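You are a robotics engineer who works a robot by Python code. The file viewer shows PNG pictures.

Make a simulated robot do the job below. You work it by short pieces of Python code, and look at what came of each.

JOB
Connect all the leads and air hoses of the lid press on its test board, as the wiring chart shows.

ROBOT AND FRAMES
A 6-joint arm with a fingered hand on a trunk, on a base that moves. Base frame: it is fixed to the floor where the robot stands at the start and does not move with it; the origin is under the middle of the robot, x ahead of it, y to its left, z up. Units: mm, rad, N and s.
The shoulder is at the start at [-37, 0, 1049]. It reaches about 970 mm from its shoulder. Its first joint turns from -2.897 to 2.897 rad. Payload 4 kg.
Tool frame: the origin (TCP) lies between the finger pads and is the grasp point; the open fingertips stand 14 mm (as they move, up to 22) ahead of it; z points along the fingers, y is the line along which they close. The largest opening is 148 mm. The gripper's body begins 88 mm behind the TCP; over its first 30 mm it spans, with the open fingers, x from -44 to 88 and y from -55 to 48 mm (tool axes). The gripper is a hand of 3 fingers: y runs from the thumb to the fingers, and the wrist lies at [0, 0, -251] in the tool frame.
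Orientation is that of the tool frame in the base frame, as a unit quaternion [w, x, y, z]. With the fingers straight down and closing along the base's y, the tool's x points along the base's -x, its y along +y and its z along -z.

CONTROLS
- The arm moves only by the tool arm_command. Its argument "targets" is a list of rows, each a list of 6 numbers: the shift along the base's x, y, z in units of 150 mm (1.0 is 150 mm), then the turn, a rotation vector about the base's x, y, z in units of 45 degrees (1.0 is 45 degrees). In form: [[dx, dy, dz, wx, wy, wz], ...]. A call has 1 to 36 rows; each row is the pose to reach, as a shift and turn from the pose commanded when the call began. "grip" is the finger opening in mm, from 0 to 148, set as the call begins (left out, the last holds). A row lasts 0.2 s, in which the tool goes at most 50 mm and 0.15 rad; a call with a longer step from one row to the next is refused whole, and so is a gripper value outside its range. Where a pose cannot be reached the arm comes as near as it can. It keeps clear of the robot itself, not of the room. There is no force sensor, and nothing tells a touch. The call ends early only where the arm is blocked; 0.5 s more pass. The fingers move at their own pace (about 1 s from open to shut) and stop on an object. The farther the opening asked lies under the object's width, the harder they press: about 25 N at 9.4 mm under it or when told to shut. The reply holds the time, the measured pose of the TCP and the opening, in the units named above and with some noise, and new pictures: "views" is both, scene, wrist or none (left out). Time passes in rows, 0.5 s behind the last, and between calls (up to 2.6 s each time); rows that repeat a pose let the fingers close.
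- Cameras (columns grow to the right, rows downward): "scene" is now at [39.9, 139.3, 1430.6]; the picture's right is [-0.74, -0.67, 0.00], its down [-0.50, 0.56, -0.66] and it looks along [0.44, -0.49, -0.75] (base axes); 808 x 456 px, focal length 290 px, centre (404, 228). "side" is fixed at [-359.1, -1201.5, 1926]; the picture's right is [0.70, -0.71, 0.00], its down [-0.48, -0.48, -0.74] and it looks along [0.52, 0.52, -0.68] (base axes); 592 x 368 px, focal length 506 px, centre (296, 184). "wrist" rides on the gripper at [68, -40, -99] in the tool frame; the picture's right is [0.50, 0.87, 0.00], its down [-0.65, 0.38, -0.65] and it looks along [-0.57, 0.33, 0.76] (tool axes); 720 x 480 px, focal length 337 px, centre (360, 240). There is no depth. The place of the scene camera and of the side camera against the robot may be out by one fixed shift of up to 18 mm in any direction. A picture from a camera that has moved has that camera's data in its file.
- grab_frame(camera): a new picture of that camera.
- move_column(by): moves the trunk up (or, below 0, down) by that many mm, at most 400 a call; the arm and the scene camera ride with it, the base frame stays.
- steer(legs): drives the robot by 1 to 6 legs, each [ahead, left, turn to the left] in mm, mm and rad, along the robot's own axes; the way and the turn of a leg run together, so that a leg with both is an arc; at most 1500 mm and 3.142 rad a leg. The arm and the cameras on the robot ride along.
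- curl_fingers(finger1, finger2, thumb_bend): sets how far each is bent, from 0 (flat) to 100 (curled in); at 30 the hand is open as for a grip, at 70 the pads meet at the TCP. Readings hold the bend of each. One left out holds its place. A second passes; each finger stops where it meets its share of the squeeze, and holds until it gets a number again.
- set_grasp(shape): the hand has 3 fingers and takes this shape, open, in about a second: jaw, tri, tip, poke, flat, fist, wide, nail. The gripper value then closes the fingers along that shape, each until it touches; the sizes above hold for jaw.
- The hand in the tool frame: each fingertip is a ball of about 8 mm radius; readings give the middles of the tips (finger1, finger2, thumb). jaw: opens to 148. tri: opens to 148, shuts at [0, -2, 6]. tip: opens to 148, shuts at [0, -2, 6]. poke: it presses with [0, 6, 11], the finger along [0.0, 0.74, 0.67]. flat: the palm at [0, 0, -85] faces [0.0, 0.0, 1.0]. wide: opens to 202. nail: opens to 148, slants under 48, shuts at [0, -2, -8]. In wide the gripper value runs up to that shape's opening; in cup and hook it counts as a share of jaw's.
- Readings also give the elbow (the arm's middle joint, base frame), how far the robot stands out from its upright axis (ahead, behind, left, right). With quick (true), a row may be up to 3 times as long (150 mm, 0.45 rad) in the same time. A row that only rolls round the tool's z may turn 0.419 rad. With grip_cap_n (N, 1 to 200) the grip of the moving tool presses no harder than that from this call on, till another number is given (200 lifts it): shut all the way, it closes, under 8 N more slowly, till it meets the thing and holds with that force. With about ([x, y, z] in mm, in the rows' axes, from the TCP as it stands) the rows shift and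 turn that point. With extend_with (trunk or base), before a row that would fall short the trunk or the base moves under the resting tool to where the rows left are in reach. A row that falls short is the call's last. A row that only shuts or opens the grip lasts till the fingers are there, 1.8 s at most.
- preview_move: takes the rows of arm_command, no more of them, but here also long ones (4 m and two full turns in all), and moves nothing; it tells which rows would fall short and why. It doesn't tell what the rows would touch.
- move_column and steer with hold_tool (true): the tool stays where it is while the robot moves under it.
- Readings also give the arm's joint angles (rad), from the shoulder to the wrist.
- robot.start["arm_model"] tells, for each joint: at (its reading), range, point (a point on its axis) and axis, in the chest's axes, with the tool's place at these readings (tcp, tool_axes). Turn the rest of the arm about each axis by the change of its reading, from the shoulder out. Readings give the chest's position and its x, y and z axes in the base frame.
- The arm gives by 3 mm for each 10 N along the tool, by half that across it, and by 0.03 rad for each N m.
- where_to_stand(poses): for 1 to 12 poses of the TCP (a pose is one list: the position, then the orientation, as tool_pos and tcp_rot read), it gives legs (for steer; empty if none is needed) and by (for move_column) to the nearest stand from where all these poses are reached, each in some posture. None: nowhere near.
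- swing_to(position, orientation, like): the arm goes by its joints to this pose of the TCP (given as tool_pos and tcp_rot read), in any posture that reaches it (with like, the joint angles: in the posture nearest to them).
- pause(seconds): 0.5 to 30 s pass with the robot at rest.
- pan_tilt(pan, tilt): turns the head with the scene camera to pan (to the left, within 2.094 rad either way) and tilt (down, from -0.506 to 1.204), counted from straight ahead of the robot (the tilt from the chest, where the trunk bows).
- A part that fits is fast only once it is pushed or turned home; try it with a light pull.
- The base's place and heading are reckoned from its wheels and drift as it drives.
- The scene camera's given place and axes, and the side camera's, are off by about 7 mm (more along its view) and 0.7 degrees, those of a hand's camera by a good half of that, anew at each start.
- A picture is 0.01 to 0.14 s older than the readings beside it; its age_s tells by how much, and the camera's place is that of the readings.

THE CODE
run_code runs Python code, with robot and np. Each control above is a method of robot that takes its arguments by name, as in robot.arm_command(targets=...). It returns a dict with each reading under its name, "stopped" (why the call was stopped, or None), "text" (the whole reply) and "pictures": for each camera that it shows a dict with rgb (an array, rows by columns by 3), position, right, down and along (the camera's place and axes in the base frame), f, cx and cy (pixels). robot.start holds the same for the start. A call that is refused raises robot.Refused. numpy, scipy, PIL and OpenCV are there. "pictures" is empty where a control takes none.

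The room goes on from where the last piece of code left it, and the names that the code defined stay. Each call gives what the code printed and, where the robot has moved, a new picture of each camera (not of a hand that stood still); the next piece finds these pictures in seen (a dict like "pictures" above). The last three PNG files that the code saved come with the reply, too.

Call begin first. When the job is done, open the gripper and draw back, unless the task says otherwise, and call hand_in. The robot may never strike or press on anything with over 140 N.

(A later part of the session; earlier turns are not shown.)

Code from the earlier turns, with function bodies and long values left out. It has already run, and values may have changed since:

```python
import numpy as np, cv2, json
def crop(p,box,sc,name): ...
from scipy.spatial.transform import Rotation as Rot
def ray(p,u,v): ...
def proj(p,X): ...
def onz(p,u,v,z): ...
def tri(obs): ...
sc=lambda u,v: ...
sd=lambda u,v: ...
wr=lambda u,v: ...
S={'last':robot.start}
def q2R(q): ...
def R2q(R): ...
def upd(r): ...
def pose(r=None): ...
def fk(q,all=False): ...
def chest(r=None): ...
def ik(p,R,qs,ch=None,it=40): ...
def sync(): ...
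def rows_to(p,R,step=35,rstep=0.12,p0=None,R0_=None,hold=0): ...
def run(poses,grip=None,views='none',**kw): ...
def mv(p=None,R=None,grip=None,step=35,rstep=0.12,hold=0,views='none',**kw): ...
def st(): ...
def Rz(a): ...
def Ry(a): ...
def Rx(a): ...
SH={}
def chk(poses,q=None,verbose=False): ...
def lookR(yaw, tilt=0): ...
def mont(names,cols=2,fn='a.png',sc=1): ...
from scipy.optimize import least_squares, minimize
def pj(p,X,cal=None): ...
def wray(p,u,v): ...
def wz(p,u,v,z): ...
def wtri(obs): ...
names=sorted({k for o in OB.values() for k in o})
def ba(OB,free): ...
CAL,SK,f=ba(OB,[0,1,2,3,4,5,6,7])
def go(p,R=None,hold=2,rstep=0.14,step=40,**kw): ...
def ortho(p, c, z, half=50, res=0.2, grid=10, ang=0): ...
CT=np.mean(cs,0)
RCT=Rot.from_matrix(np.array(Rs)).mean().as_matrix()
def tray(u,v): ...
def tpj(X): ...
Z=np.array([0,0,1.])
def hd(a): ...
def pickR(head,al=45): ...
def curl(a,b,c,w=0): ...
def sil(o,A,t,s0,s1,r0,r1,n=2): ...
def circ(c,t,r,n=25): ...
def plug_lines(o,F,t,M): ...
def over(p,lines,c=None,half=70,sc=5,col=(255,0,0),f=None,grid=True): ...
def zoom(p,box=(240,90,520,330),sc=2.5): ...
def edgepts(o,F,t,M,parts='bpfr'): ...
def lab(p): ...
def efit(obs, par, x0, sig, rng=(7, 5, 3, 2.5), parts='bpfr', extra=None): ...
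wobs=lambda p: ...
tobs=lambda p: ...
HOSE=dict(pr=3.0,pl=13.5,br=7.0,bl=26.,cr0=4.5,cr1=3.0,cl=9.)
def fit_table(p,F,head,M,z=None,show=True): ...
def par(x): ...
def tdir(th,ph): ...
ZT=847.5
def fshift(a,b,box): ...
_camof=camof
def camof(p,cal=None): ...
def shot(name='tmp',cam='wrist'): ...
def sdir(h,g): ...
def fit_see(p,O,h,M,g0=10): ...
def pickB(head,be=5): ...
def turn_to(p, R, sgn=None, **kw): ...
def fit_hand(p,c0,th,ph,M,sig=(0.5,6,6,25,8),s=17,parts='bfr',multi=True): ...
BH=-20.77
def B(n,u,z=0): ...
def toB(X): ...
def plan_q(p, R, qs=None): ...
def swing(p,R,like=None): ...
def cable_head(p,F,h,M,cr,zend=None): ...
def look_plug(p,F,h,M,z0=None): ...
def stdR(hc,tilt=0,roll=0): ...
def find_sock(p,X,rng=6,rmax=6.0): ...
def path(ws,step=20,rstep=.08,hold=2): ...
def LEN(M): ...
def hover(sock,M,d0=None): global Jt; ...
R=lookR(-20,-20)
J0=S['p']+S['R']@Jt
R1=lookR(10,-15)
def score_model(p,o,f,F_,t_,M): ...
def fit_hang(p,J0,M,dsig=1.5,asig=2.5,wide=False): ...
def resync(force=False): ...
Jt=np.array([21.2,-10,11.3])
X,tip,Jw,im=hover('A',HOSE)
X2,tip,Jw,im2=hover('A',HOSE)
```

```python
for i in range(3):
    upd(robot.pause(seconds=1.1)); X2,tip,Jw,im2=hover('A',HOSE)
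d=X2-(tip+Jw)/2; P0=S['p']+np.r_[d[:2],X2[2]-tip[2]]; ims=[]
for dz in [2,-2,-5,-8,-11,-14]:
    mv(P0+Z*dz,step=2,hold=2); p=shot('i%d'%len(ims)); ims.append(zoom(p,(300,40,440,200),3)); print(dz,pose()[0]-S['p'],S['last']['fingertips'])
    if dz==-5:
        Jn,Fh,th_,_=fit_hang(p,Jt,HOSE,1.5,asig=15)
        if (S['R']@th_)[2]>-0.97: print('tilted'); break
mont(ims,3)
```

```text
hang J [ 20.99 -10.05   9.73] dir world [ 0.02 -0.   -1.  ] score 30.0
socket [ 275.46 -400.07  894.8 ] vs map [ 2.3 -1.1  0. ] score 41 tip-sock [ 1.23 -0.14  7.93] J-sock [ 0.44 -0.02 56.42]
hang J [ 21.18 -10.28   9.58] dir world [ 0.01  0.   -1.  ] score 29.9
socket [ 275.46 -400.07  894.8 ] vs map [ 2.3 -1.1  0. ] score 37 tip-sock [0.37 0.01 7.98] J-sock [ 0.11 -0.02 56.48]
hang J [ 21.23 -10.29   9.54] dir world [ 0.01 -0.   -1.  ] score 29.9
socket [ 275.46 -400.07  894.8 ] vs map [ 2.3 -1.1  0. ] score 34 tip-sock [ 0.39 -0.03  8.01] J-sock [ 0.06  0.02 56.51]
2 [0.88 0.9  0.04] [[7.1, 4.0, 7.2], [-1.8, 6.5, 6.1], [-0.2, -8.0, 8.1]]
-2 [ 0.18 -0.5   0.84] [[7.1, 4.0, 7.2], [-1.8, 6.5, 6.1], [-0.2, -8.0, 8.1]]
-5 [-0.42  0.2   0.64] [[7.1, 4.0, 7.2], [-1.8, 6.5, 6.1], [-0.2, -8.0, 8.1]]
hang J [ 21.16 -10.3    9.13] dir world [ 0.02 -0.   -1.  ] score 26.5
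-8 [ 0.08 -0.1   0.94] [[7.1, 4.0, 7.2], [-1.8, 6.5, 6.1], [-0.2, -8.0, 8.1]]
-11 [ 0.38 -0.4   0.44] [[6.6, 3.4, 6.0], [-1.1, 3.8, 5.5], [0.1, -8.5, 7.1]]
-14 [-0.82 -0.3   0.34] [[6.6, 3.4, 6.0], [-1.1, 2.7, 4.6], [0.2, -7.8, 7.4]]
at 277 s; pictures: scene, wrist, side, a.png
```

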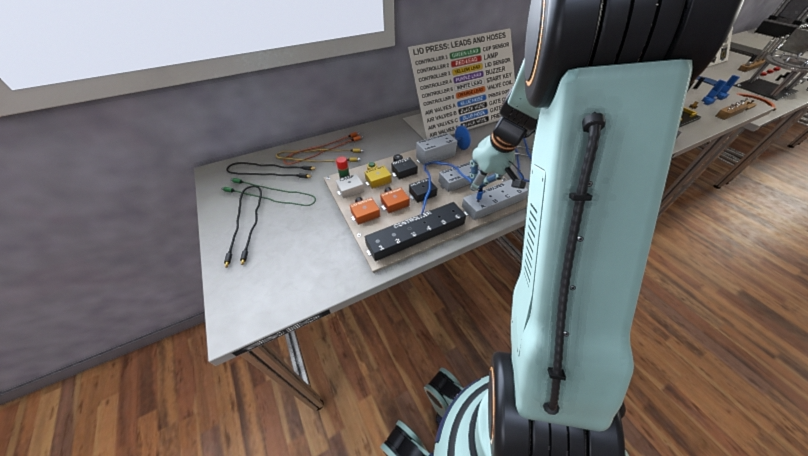

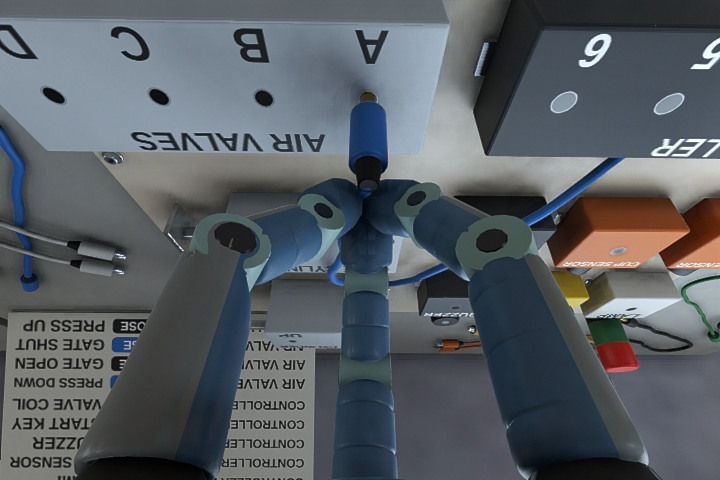

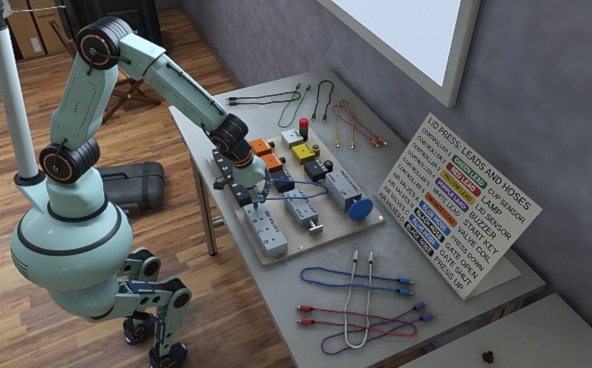

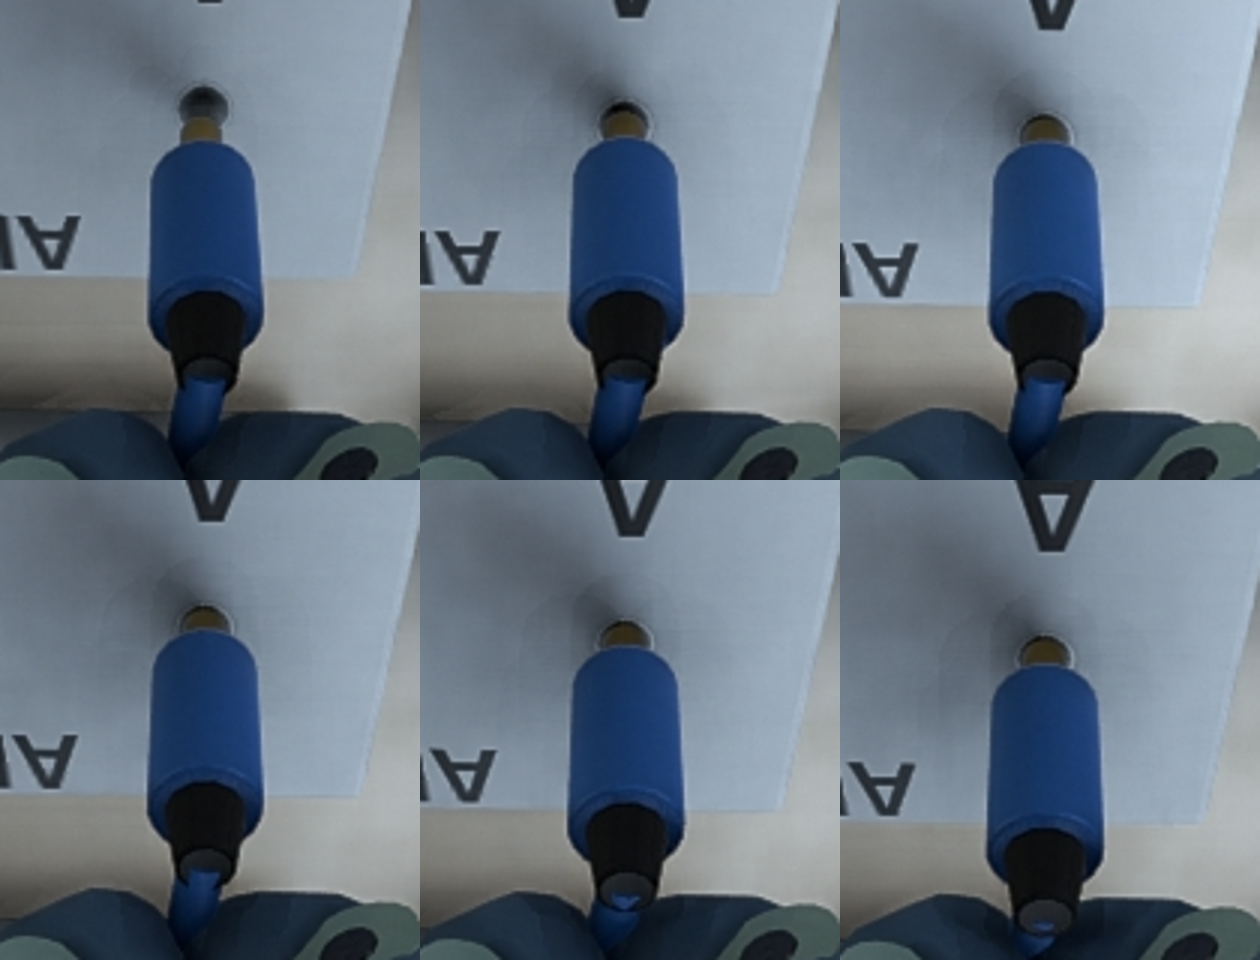

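```python
mv(P0+Z*-8,step=2,hold=1); ims=[zoom(shot(),(260,30,480,260),2.2)]
mv(grip=14,hold=3); ims.append(zoom(shot(),(260,30,480,260),2.2))
mv(grip=44,hold=8); ims.append(zoom(shot('r0'),(260,30,480,260),2.2))
mont(ims,3)
```

```text
at 282 s; pictures: scene, wrist, side, a.png
```

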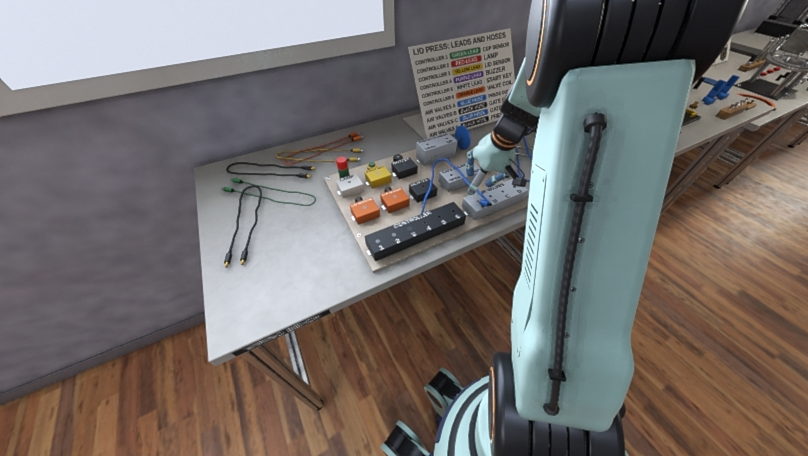

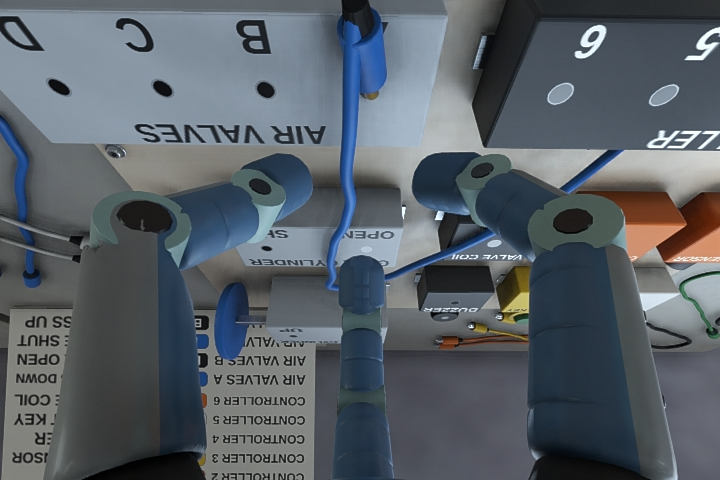

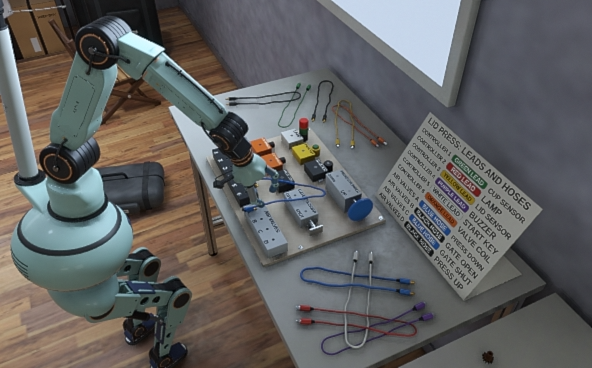

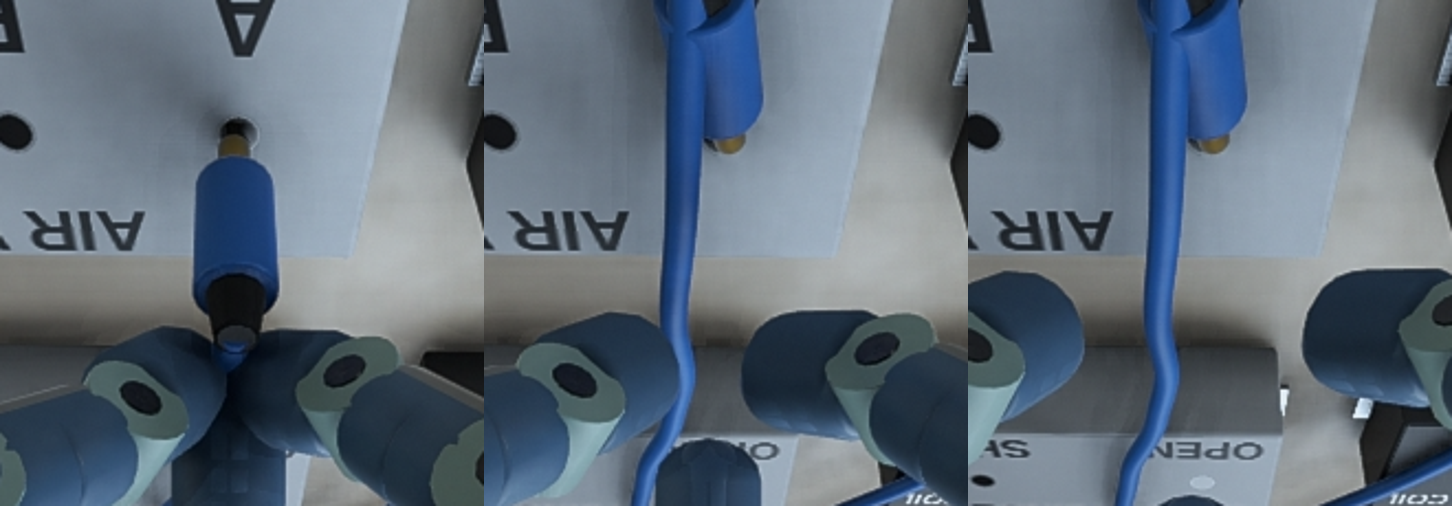

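```python
mv(S['p']+Z*40,grip=100,step=10); go(B(30,295,975),stdR(BH+180),hold=3); resync(); w=shot('r1')
o1=ortho(w,B(20,295),900,half=(90,60),res=.3,ang=BH);o2=ortho(SH['r0'],B(20,295),900,half=(90,60),res=.3,ang=BH)
mont([o1,o2])
```

```text
at 285 s; pictures: scene, wrist, side, a.png
```

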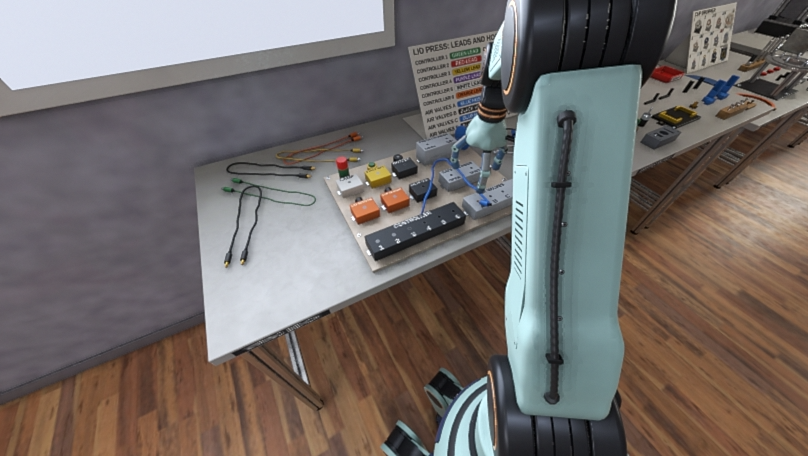

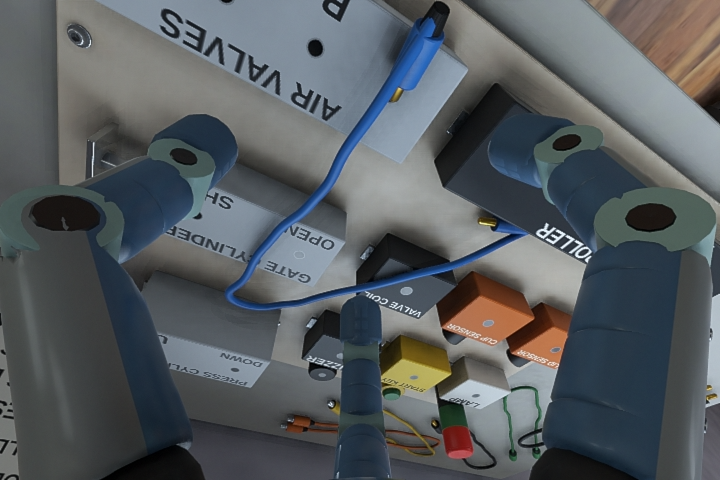

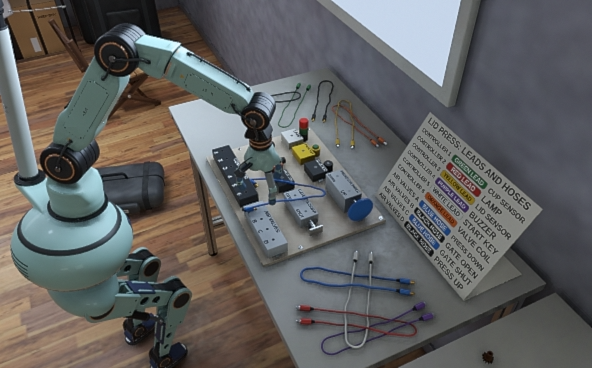

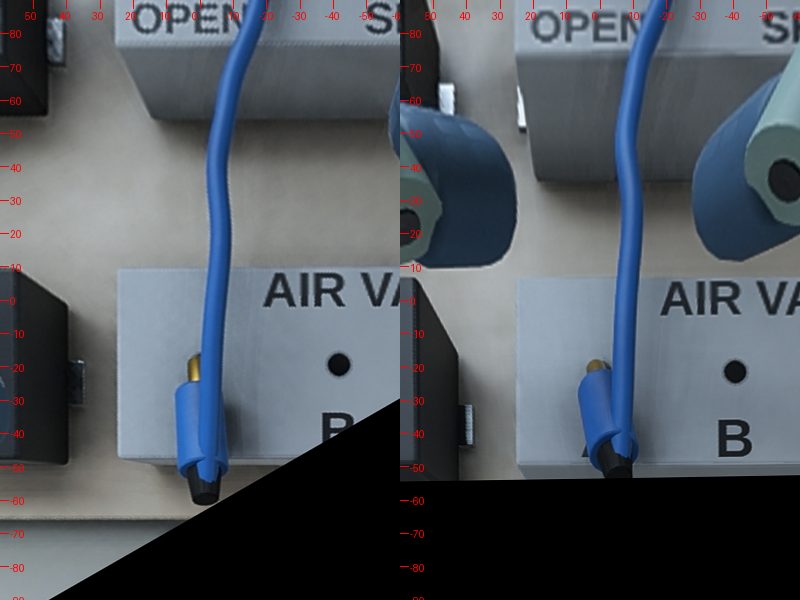

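```python
def curve_tri(p1,uv,p2,poly,zr=(845,1000)):
    poly=np.array(poly,float);zs=np.arange(zr[0],zr[1],.25);X=np.array([wz(p1,*uv,z) for z in zs]);q=pj(p2,X);dm=np.full(len(zs),1e9)
    for a,b in zip(poly[:-1],poly[1:]):
        t_=np.clip((q-a)@(b-a)/((b-a)@(b-a)),0,1);dm=np.minimum(dm,np.linalg.norm(q-a-t_[:,None]*(b-a),axis=1))
    return X[dm.argmin()],dm.min()
poly=[(351,25),(351,60),(350,100),(349,140),(347,170),(350,195),(346,220),(337,245),(332,280)]
pts=[]
for uv in [(395,80),(372,113),(348,147),(329,183),(303,211)]:
    X,e=curve_tri(SH['r1'],uv,SH['r0'],poly);pts.append(X);print(uv,toB(X),e)
```

```text
(395, 80) [ -9.63 301.92 918.75] 0.04692384176780928
(372, 113) [  8.27 302.42 915.5 ] 0.06807194662309138
(348, 147) [ 29.56 303.53 913.25] 0.05500466478643882
(329, 183) [ 50.89 303.28 917.  ] 0.020174750993182316
(303, 211) [ 79.5  306.59 910.25] 0.008106003643581305
at 285 s; pictures: none, as the robot has not moved
```

```python
C=B(30,303.5,913.5); R=stdR(BH+180)
G=C-R@[0,-4,9]
mv(G+Z*35,R,grip=30,step=10,hold=3); mv(G,step=6,hold=1); mv(grip=0,hold=4,grip_cap_n=10); print(S['last']['fingertips']); ims=[zoom(shot(),(200,0,560,330),1.4)]
mv(G+Z*50,step=8,hold=2); ims.append(zoom(shot(),(200,0,560,330),1.4))
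R2=stdR(150); T=np.array([425,95,0.])
run(path([(G+Z*140,R),(T+Z*1060,R2),(T+Z*(ZT+125),R2)],hold=6)); resync(); ims.append(zoom(shot('lay0'),(200,0,560,330),1.4))
mont(ims,3)
```

```text
[[11.1, 6.1, 7.6], [-7.7, 7.8, 6.8], [0.5, -8.7, 7.4]]
at 303 s; pictures: scene, wrist, side, a.png
```

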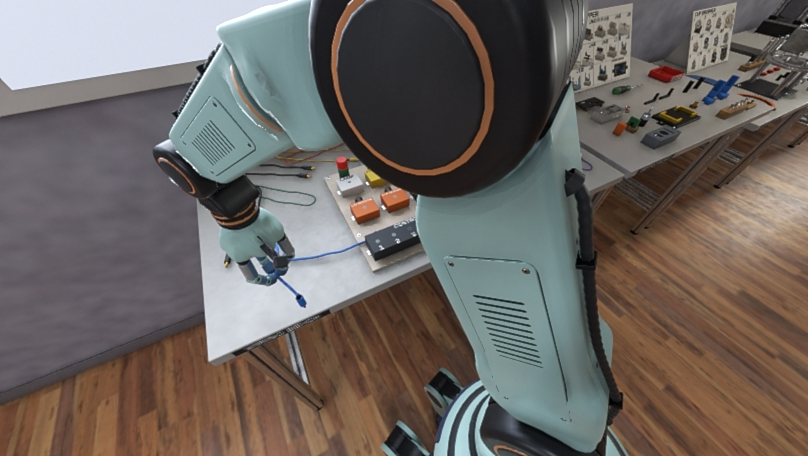

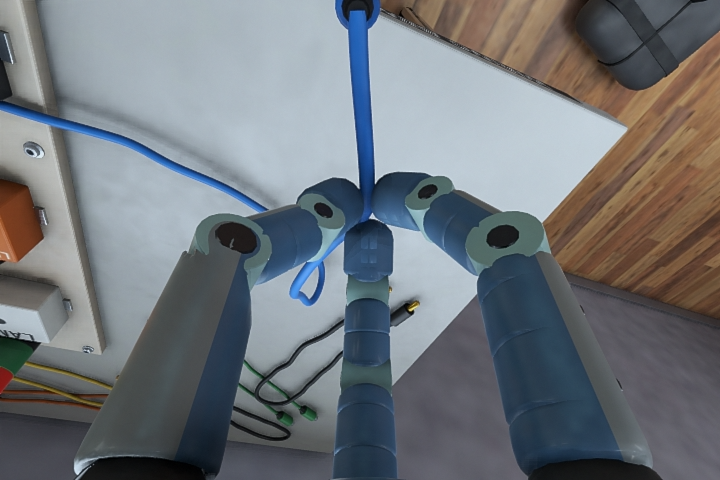

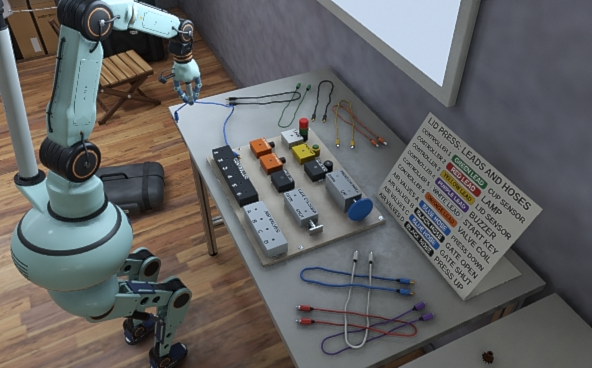

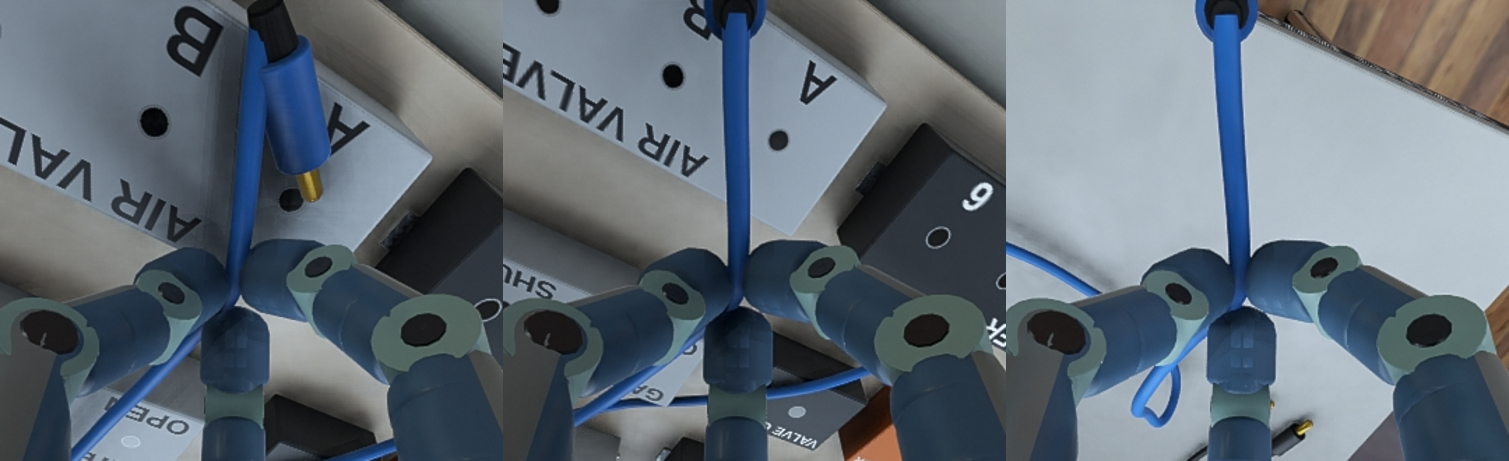

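```python
NE=-85.7
R2=stdR(BH+150); T=B(NE+30,-215)
run(path([(T+Z*(ZT+90),R2),(T+Z*(ZT+19.5),R2)],step=10,hold=4)); ims=[shot()['rgb']]
mv(grip=20,hold=4); mv(grip=50,hold=4); ims.append(shot('oh0')['rgb'])
mv(S['p']+Z*45,grip=70,step=8,hold=2)
go(B(NE-45,-215,ZT+60),lookR(BH,-10),hold=4); resync(); ims.append(shot('oh1')['rgb'])
mont(ims,3,sc=.7)
```

```text
at 317 s; pictures: scene, wrist, side, a.png
```

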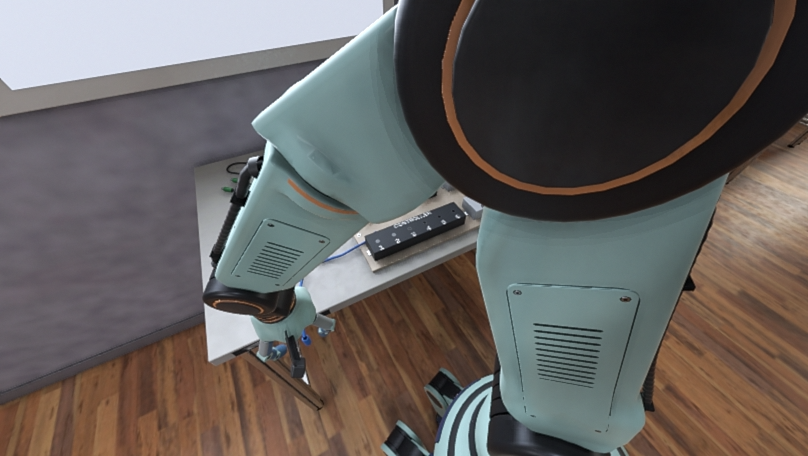

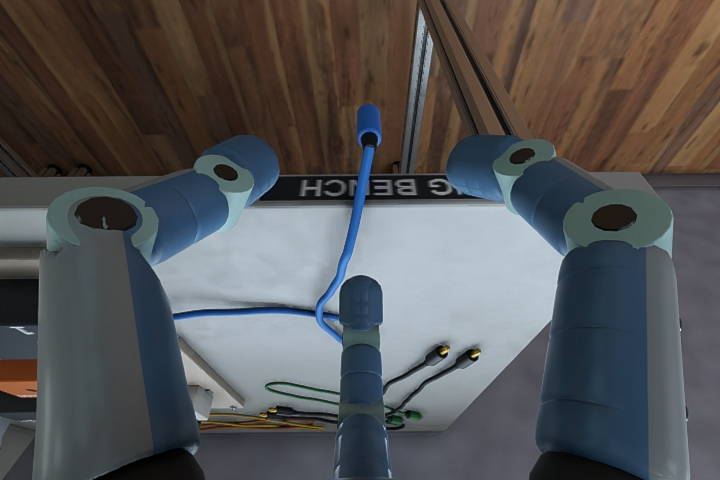

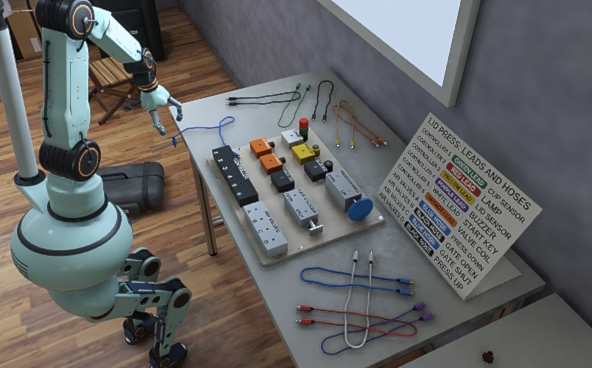

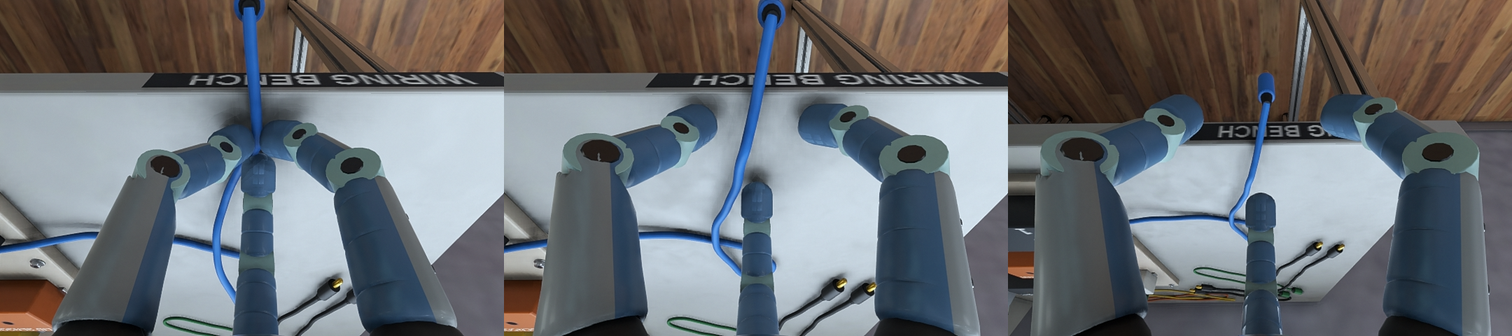

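```python
def fit_hangw(ps,J0,M,sig=5):
    L=M['bl']+M['cl']
    def par(x):
        t_=np.array([np.tan(np.radians(x[3])),np.tan(np.radians(x[4])),-1]);t_/=np.linalg.norm(t_)
        return np.array(x[:3])+t_*L,t_,M
    x,e=efit([wobs(p) for p in ps],par,[*J0,0,0],[sig]*3+[2.5]*2,parts='bfr',rng=(8,5,3.5,2.5))
    F_,t_,_=par(x);print('J',x[:3],'B',toB(x[:3]),'lean',x[3:],'score',[round(score_model(p,camof(p)[0],lambda X:pj(p,X),F_,t_,M),1) for p in ps])
    return x[:3],[over(p,plug_lines(camof(p)[0],F_,t_,M),half=60,sc=3) for p in ps]
Jw,e=wtri([(SH['oh0'],383,11),(SH['oh1'],370,143)]);print(Jw,toB(Jw),e)
Jw,ims=fit_hangw([SH['oh1']],Jw,HOSE)
R=lookR(BH-60,0); go(Jw+Z*25,R,hold=3); resync()
Jw,ims=fit_hangw([SH['oh1'],shot('oh2')],Jw,HOSE); mont(ims)
```

```text
[342.2  125.64 838.16] [-121.41 -220.05  838.16] [[-2.8, -0.1], [1.7, 0.1]]
J [346.9  122.83 834.77] B [-116.01 -219.09  834.77] lean [ 0.49 -0.13] score [np.float32(22.2)]
J [347.02 122.7  834.39] B [-115.85 -219.    834.39] lean [0.59 0.16] score [np.float32(22.2), np.float32(15.0)]
at 319 s; pictures: scene, wrist, side, a.png
```

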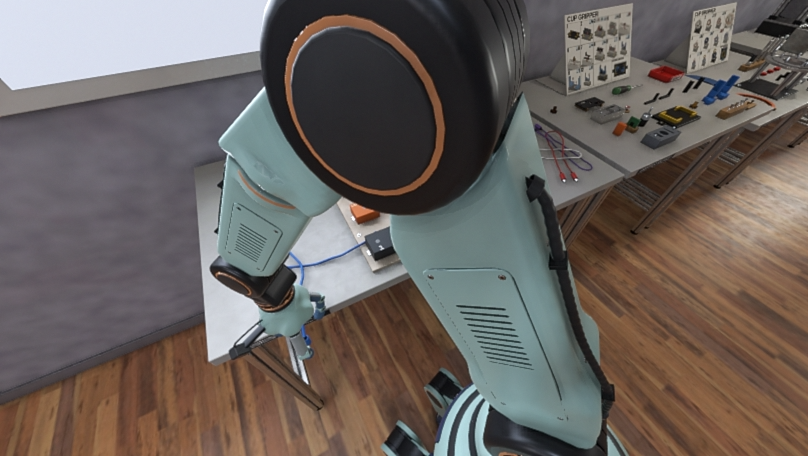

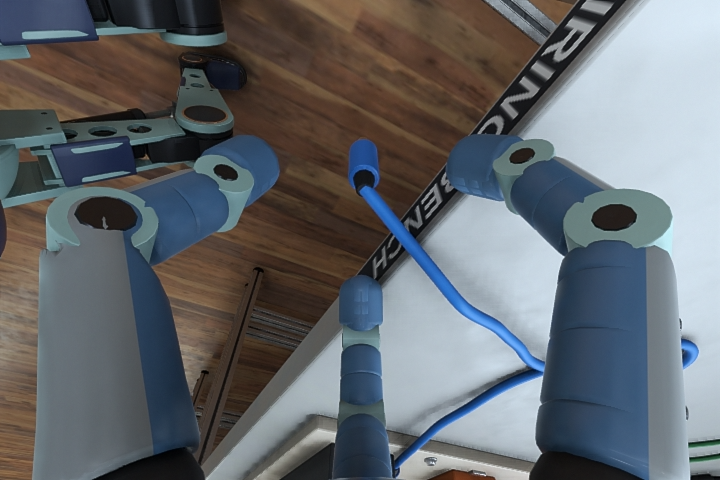

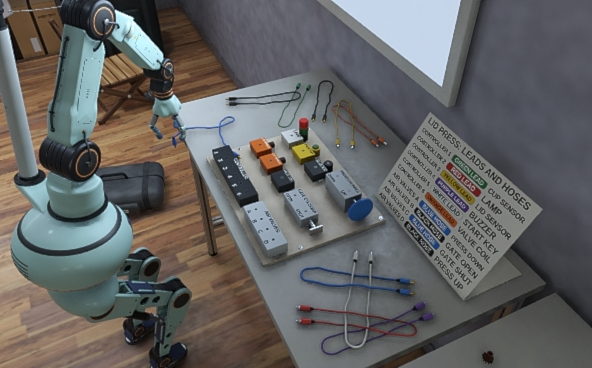

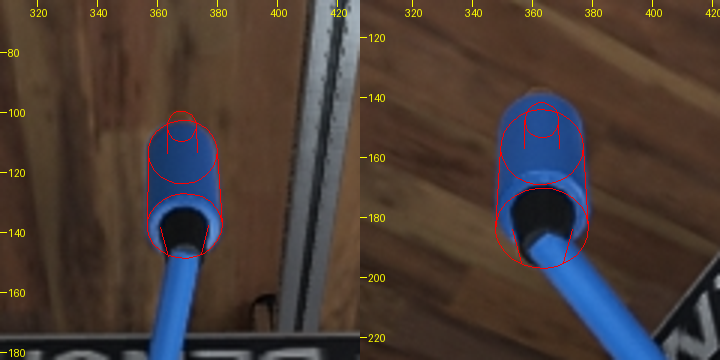

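```python
Jw,e=wtri([(SH['oh1'],368.5,145),(SH['oh2'],362.5,188)]);print(Jw,toB(Jw),e)
Jw,ims=fit_hangw([SH['oh1'],SH['oh2']],Jw,HOSE)
G=Jw-Z*17+Z*7.5-hd(BH)*3
mv(G+Z*25,grip=26,hold=4); ims=[zoom(shot(),(260,90,480,300),2.2)]
mv(G,step=5,hold=2); st(); ims.append(zoom(shot(),(260,90,480,300),2.2))
mv(grip=0,hold=5,grip_cap_n=15); print(S['last']['fingertips'],S['last']['grip_width']); ims.append(zoom(shot('ch0'),(260,90,480,300),2.2))
mont(ims,3)
```

```text
[347.08 122.77 830.48] [-115.82 -219.09  830.48] [[0.8, -1.5], [0.8, 2.0]]
J [347.14 122.75 834.07] B [-115.76 -219.09  834.07] lean [0.29 0.17] score [np.float32(22.1), np.float32(15.2)]
t 321.7 pos [343.7 123.4 824.8] err [-0.63 -0.41  0.23] rerr [-0.41 -0.01 -0.42] g 24.7 q [-0.326, 0.309, 0.0, 2.178, -0.134, 0.489, 0.806]
[[8.9, 6.1, 5.7], [-11.0, 5.7, 6.0], [0.3, -10.3, 4.8]] 8.4
at 324 s; pictures: scene, wrist, side, a.png
```

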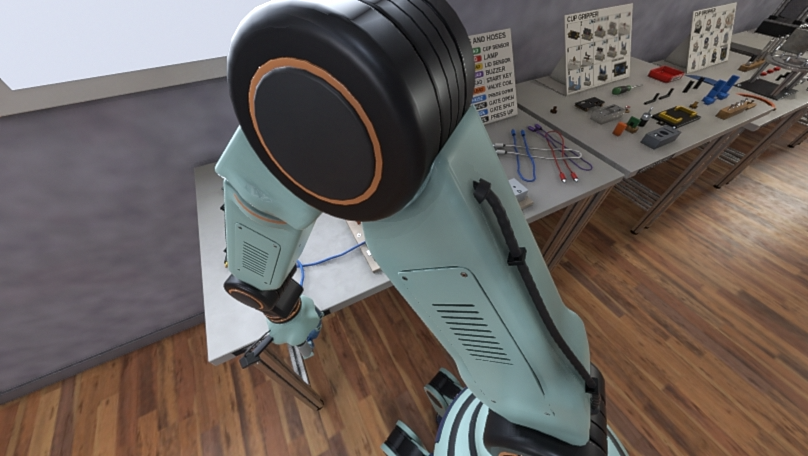

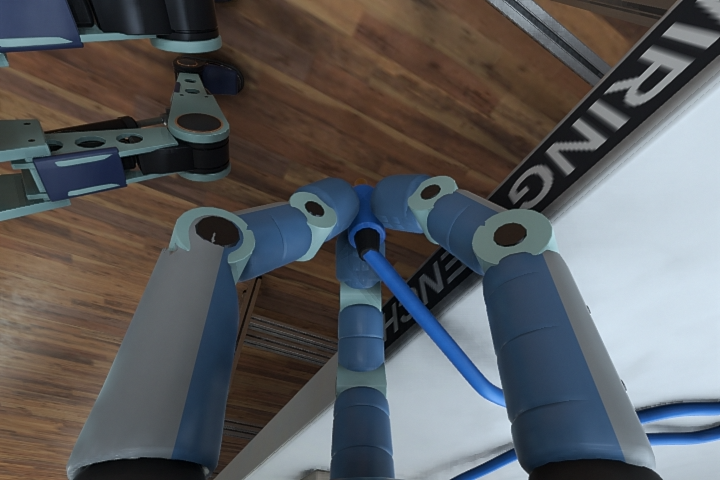

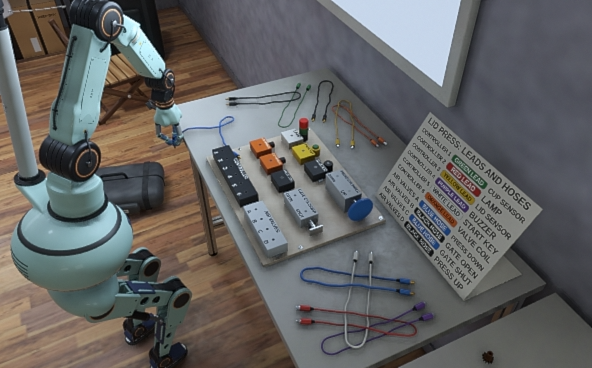

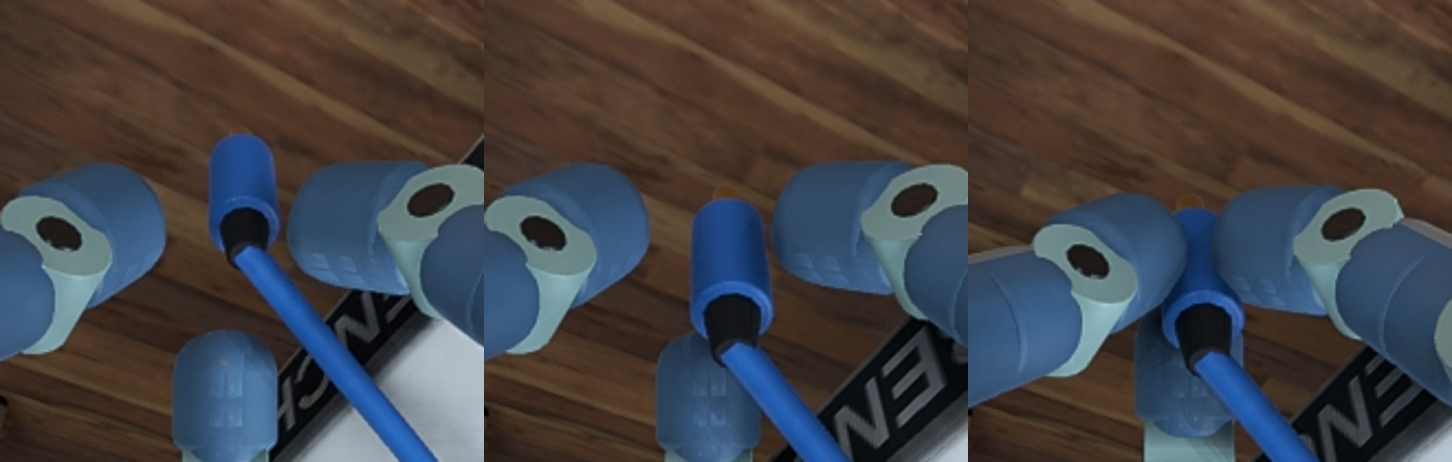

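```python
R=lookR(-20,0); X=SK['A']
run(path([(S['p']+Z*70-hd(BH)*5,S['R']),(np.r_[S['p'][:2],1030],S['R']),(np.r_[X[:2],1030],R),(X+Z*(39+22),R)],hold=4)); resync(); st(); print(S['last']['fingertips'])
p=shot('ch1')
x,Fh,th_,im=fit_hand(p,[0,0,7],0,0,HOSE,sig=(1,1,6,6,6),s=18,parts='fr')
Xs,sc_=find_sock(p,X);print(Xs-X,sc_)
mont([im,zoom(p,(290,120,430,260),4)])
```

```text
t 333.7 pos [ 273.5 -399.2  956.1] err [ 0.34 -0.23  0.3 ] rerr [-0.2  -0.16 -0.57] g 8.4 q [0.965, 0.346, 0.0, 1.712, 0.178, 0.986, -1.745]
[[10.9, 5.4, 6.0], [-11.0, 5.7, 6.0], [0.3, -10.3, 4.8]]
hand fit [ 0.15  2.95  5.27 -8.9   6.39] score 12.4
[ 1.1 -0.3  0. ] 50.5558967590332
at 334 s; pictures: scene, wrist, side, a.png
```

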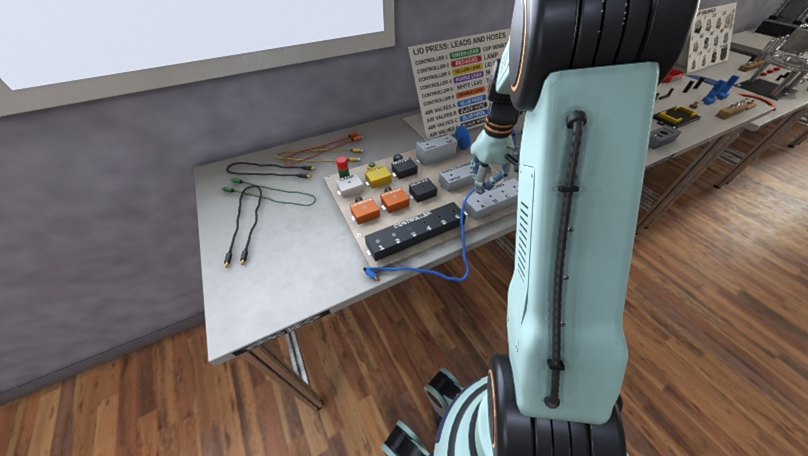

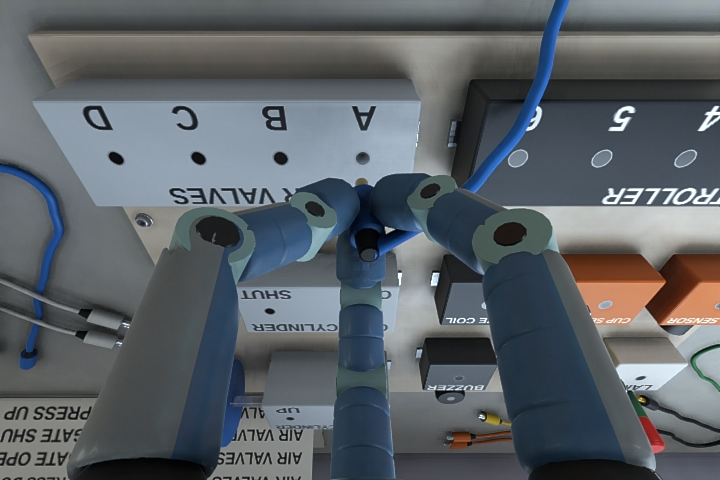

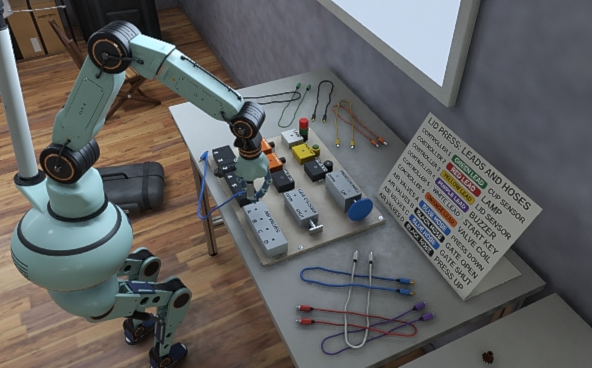

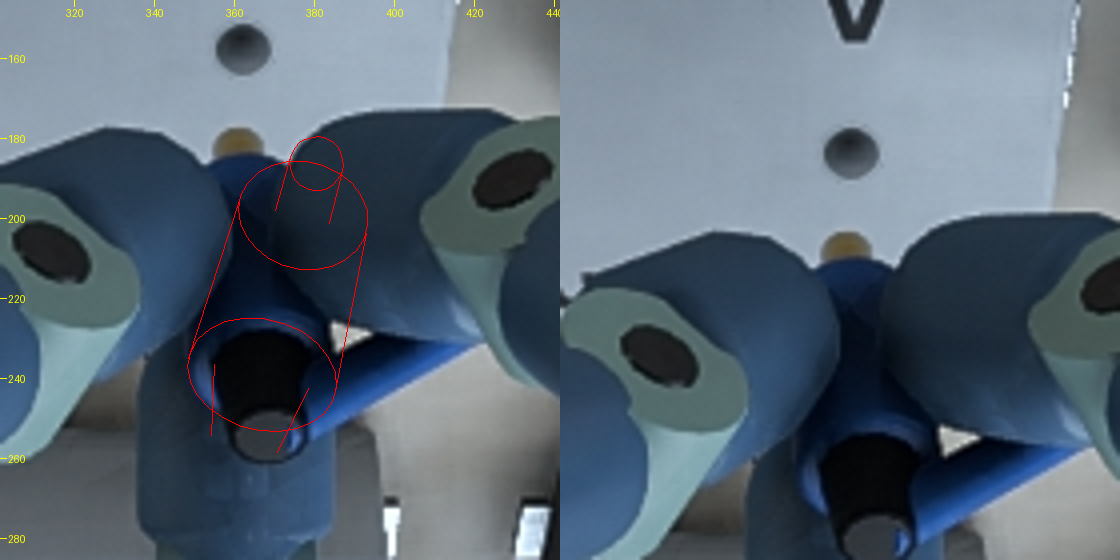

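```python
def fit_pts(p,tipuv,Juv,M):
    c0=p['tips'].mean(0)
    def par(x):
        t_=tdir(x[3],x[4]);c=np.array([x[0],x[1],7.5]);return c+t_*x[2],t_
    def res(x):
        F_,t_=par(x)
        return np.r_[(tpj(F_+t_*(M['pl']-M['pr']))-tipuv)/.6,(tpj(F_-t_*(M['bl']+M['cl']))-Juv)/.8,(x[:2]-c0[:2])/.7,x[3:]/10]
    f=least_squares(res,[0,0,18,0,0]);F_,t_=par(f.x);print('chuck',f.x,'tip',F_+t_*M['pl'],'cost %.1f'%f.cost)
    return F_,t_,over(p,plug_lines(CT,F_,t_,M),f=tpj,half=70,sc=4)
Fh,th_,im=fit_pts(p,(361,183.5),(368,254.5),HOSE)
tipt=Fh+th_*HOSE['pl']
tw=S['R']@th_; ax=np.cross(tw,-Z); Rn=Rot.from_rotvec(ax).as_matrix()@S['R']
mv(Xs+Z*5-Rn@tipt,Rn,step=5,hold=2); p=shot('ch2'); X2,sc_=find_sock(p,Xs,rng=3); print(X2-Xs,sc_)
mont([im,over(p,[circ(Xs,Z,3.5),np.array([Xs,S['p']+Rn@tipt])],half=35,sc=8)])
```

```text
chuck [ 0.14  0.37 15.78  2.89 -0.32] tip [-0.02 -1.1  36.75] cost 0.1
[-0.3 -0.9  0. ] 37.85572052001953
at 335 s; pictures: scene, wrist, side, a.png
```

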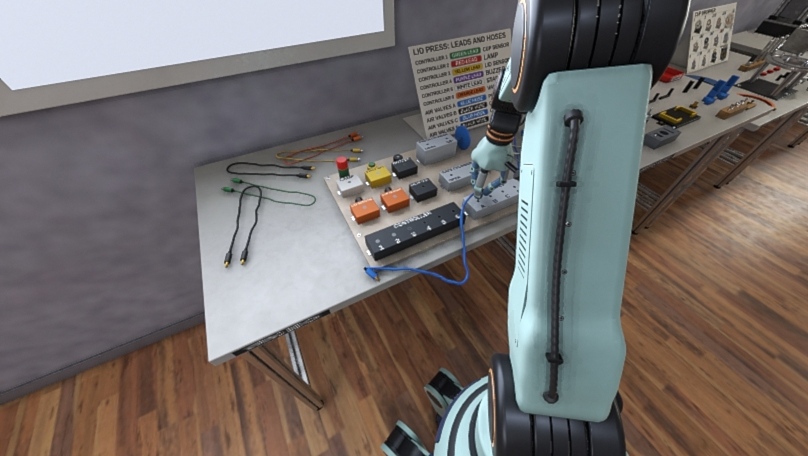

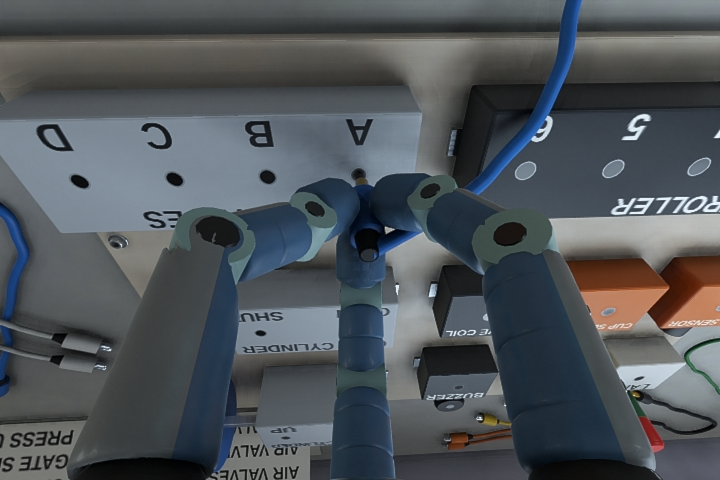

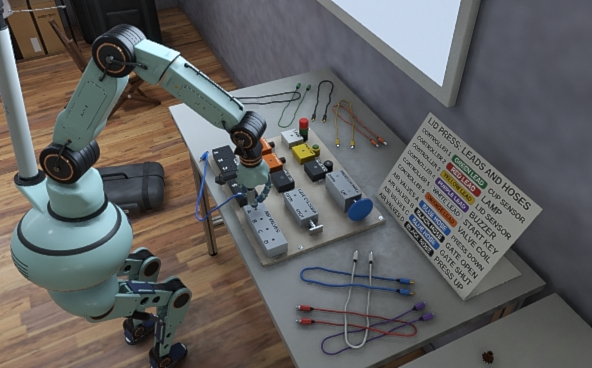

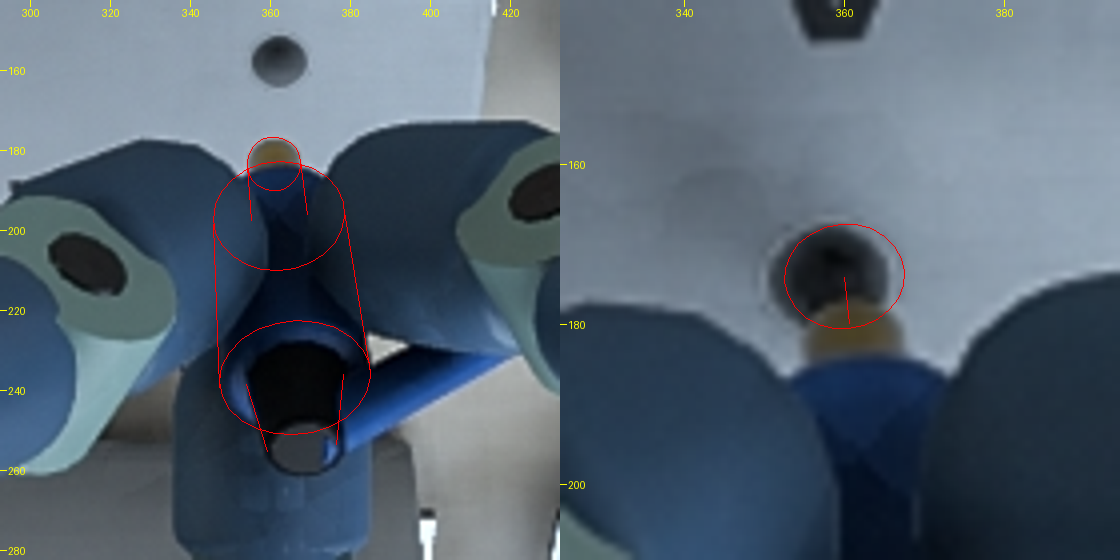

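```python
P0=X2-Rn@tipt; ims=[]; ref=SH['ch2']
for dz in [0,-3,-6,-9,-12,-14,-16]:
    mv(P0+Z*dz,step=1.5,hold=2); p=shot(); ims.append(zoom(p,(310,140,420,280),3))
    print(dz,'arm',((pose()[0]+_camof(p)[0]-S['R']@CT)/2-S['p']),'cone',fshift(p,ref,(352,240,384,266)),'B',toB(find_sock(p,SK['B'])[0])-toB(SK['B']),np.array(S['last']['fingertips'])[:,2])
mont(ims,4)
```

```text
0 arm [-0.13  0.56  0.72] cone [-0.2 -0.1] B [1.68 0.75 0.  ] [6.  6.  4.8]
-3 arm [-0.48 -0.38  0.46] cone [-0.4  0.2] B [1.53 0.38 0.  ] [6.  6.  4.8]
-6 arm [-1.43 -0.29  1.11] cone [-0.6  0.6] B [ 0.95 -0.04  0.  ] [6.  6.  4.8]
-9 arm [-1.48  0.11  2.51] cone [-0.8  0.6] B [ 0.69 -0.15  0.  ] [6.  6.  4.8]
-12 arm [-0.23  0.06  2.97] cone [-0.7  1.8] B [-0.72 -0.48  0.  ] [6.  6.  4.8]
-14 arm [-1.53  0.01  4.46] cone [-1.   1.9] B [-1.37 -1.08  0.  ] [5.2 6.  4.8]
-16 arm [-1.33  0.96  3.91] cone [-0.8  1.8] B [-0.86 -0.85  0.  ] [5.2 6.  4.8]
at 343 s; pictures: scene, wrist, side, a.png
```

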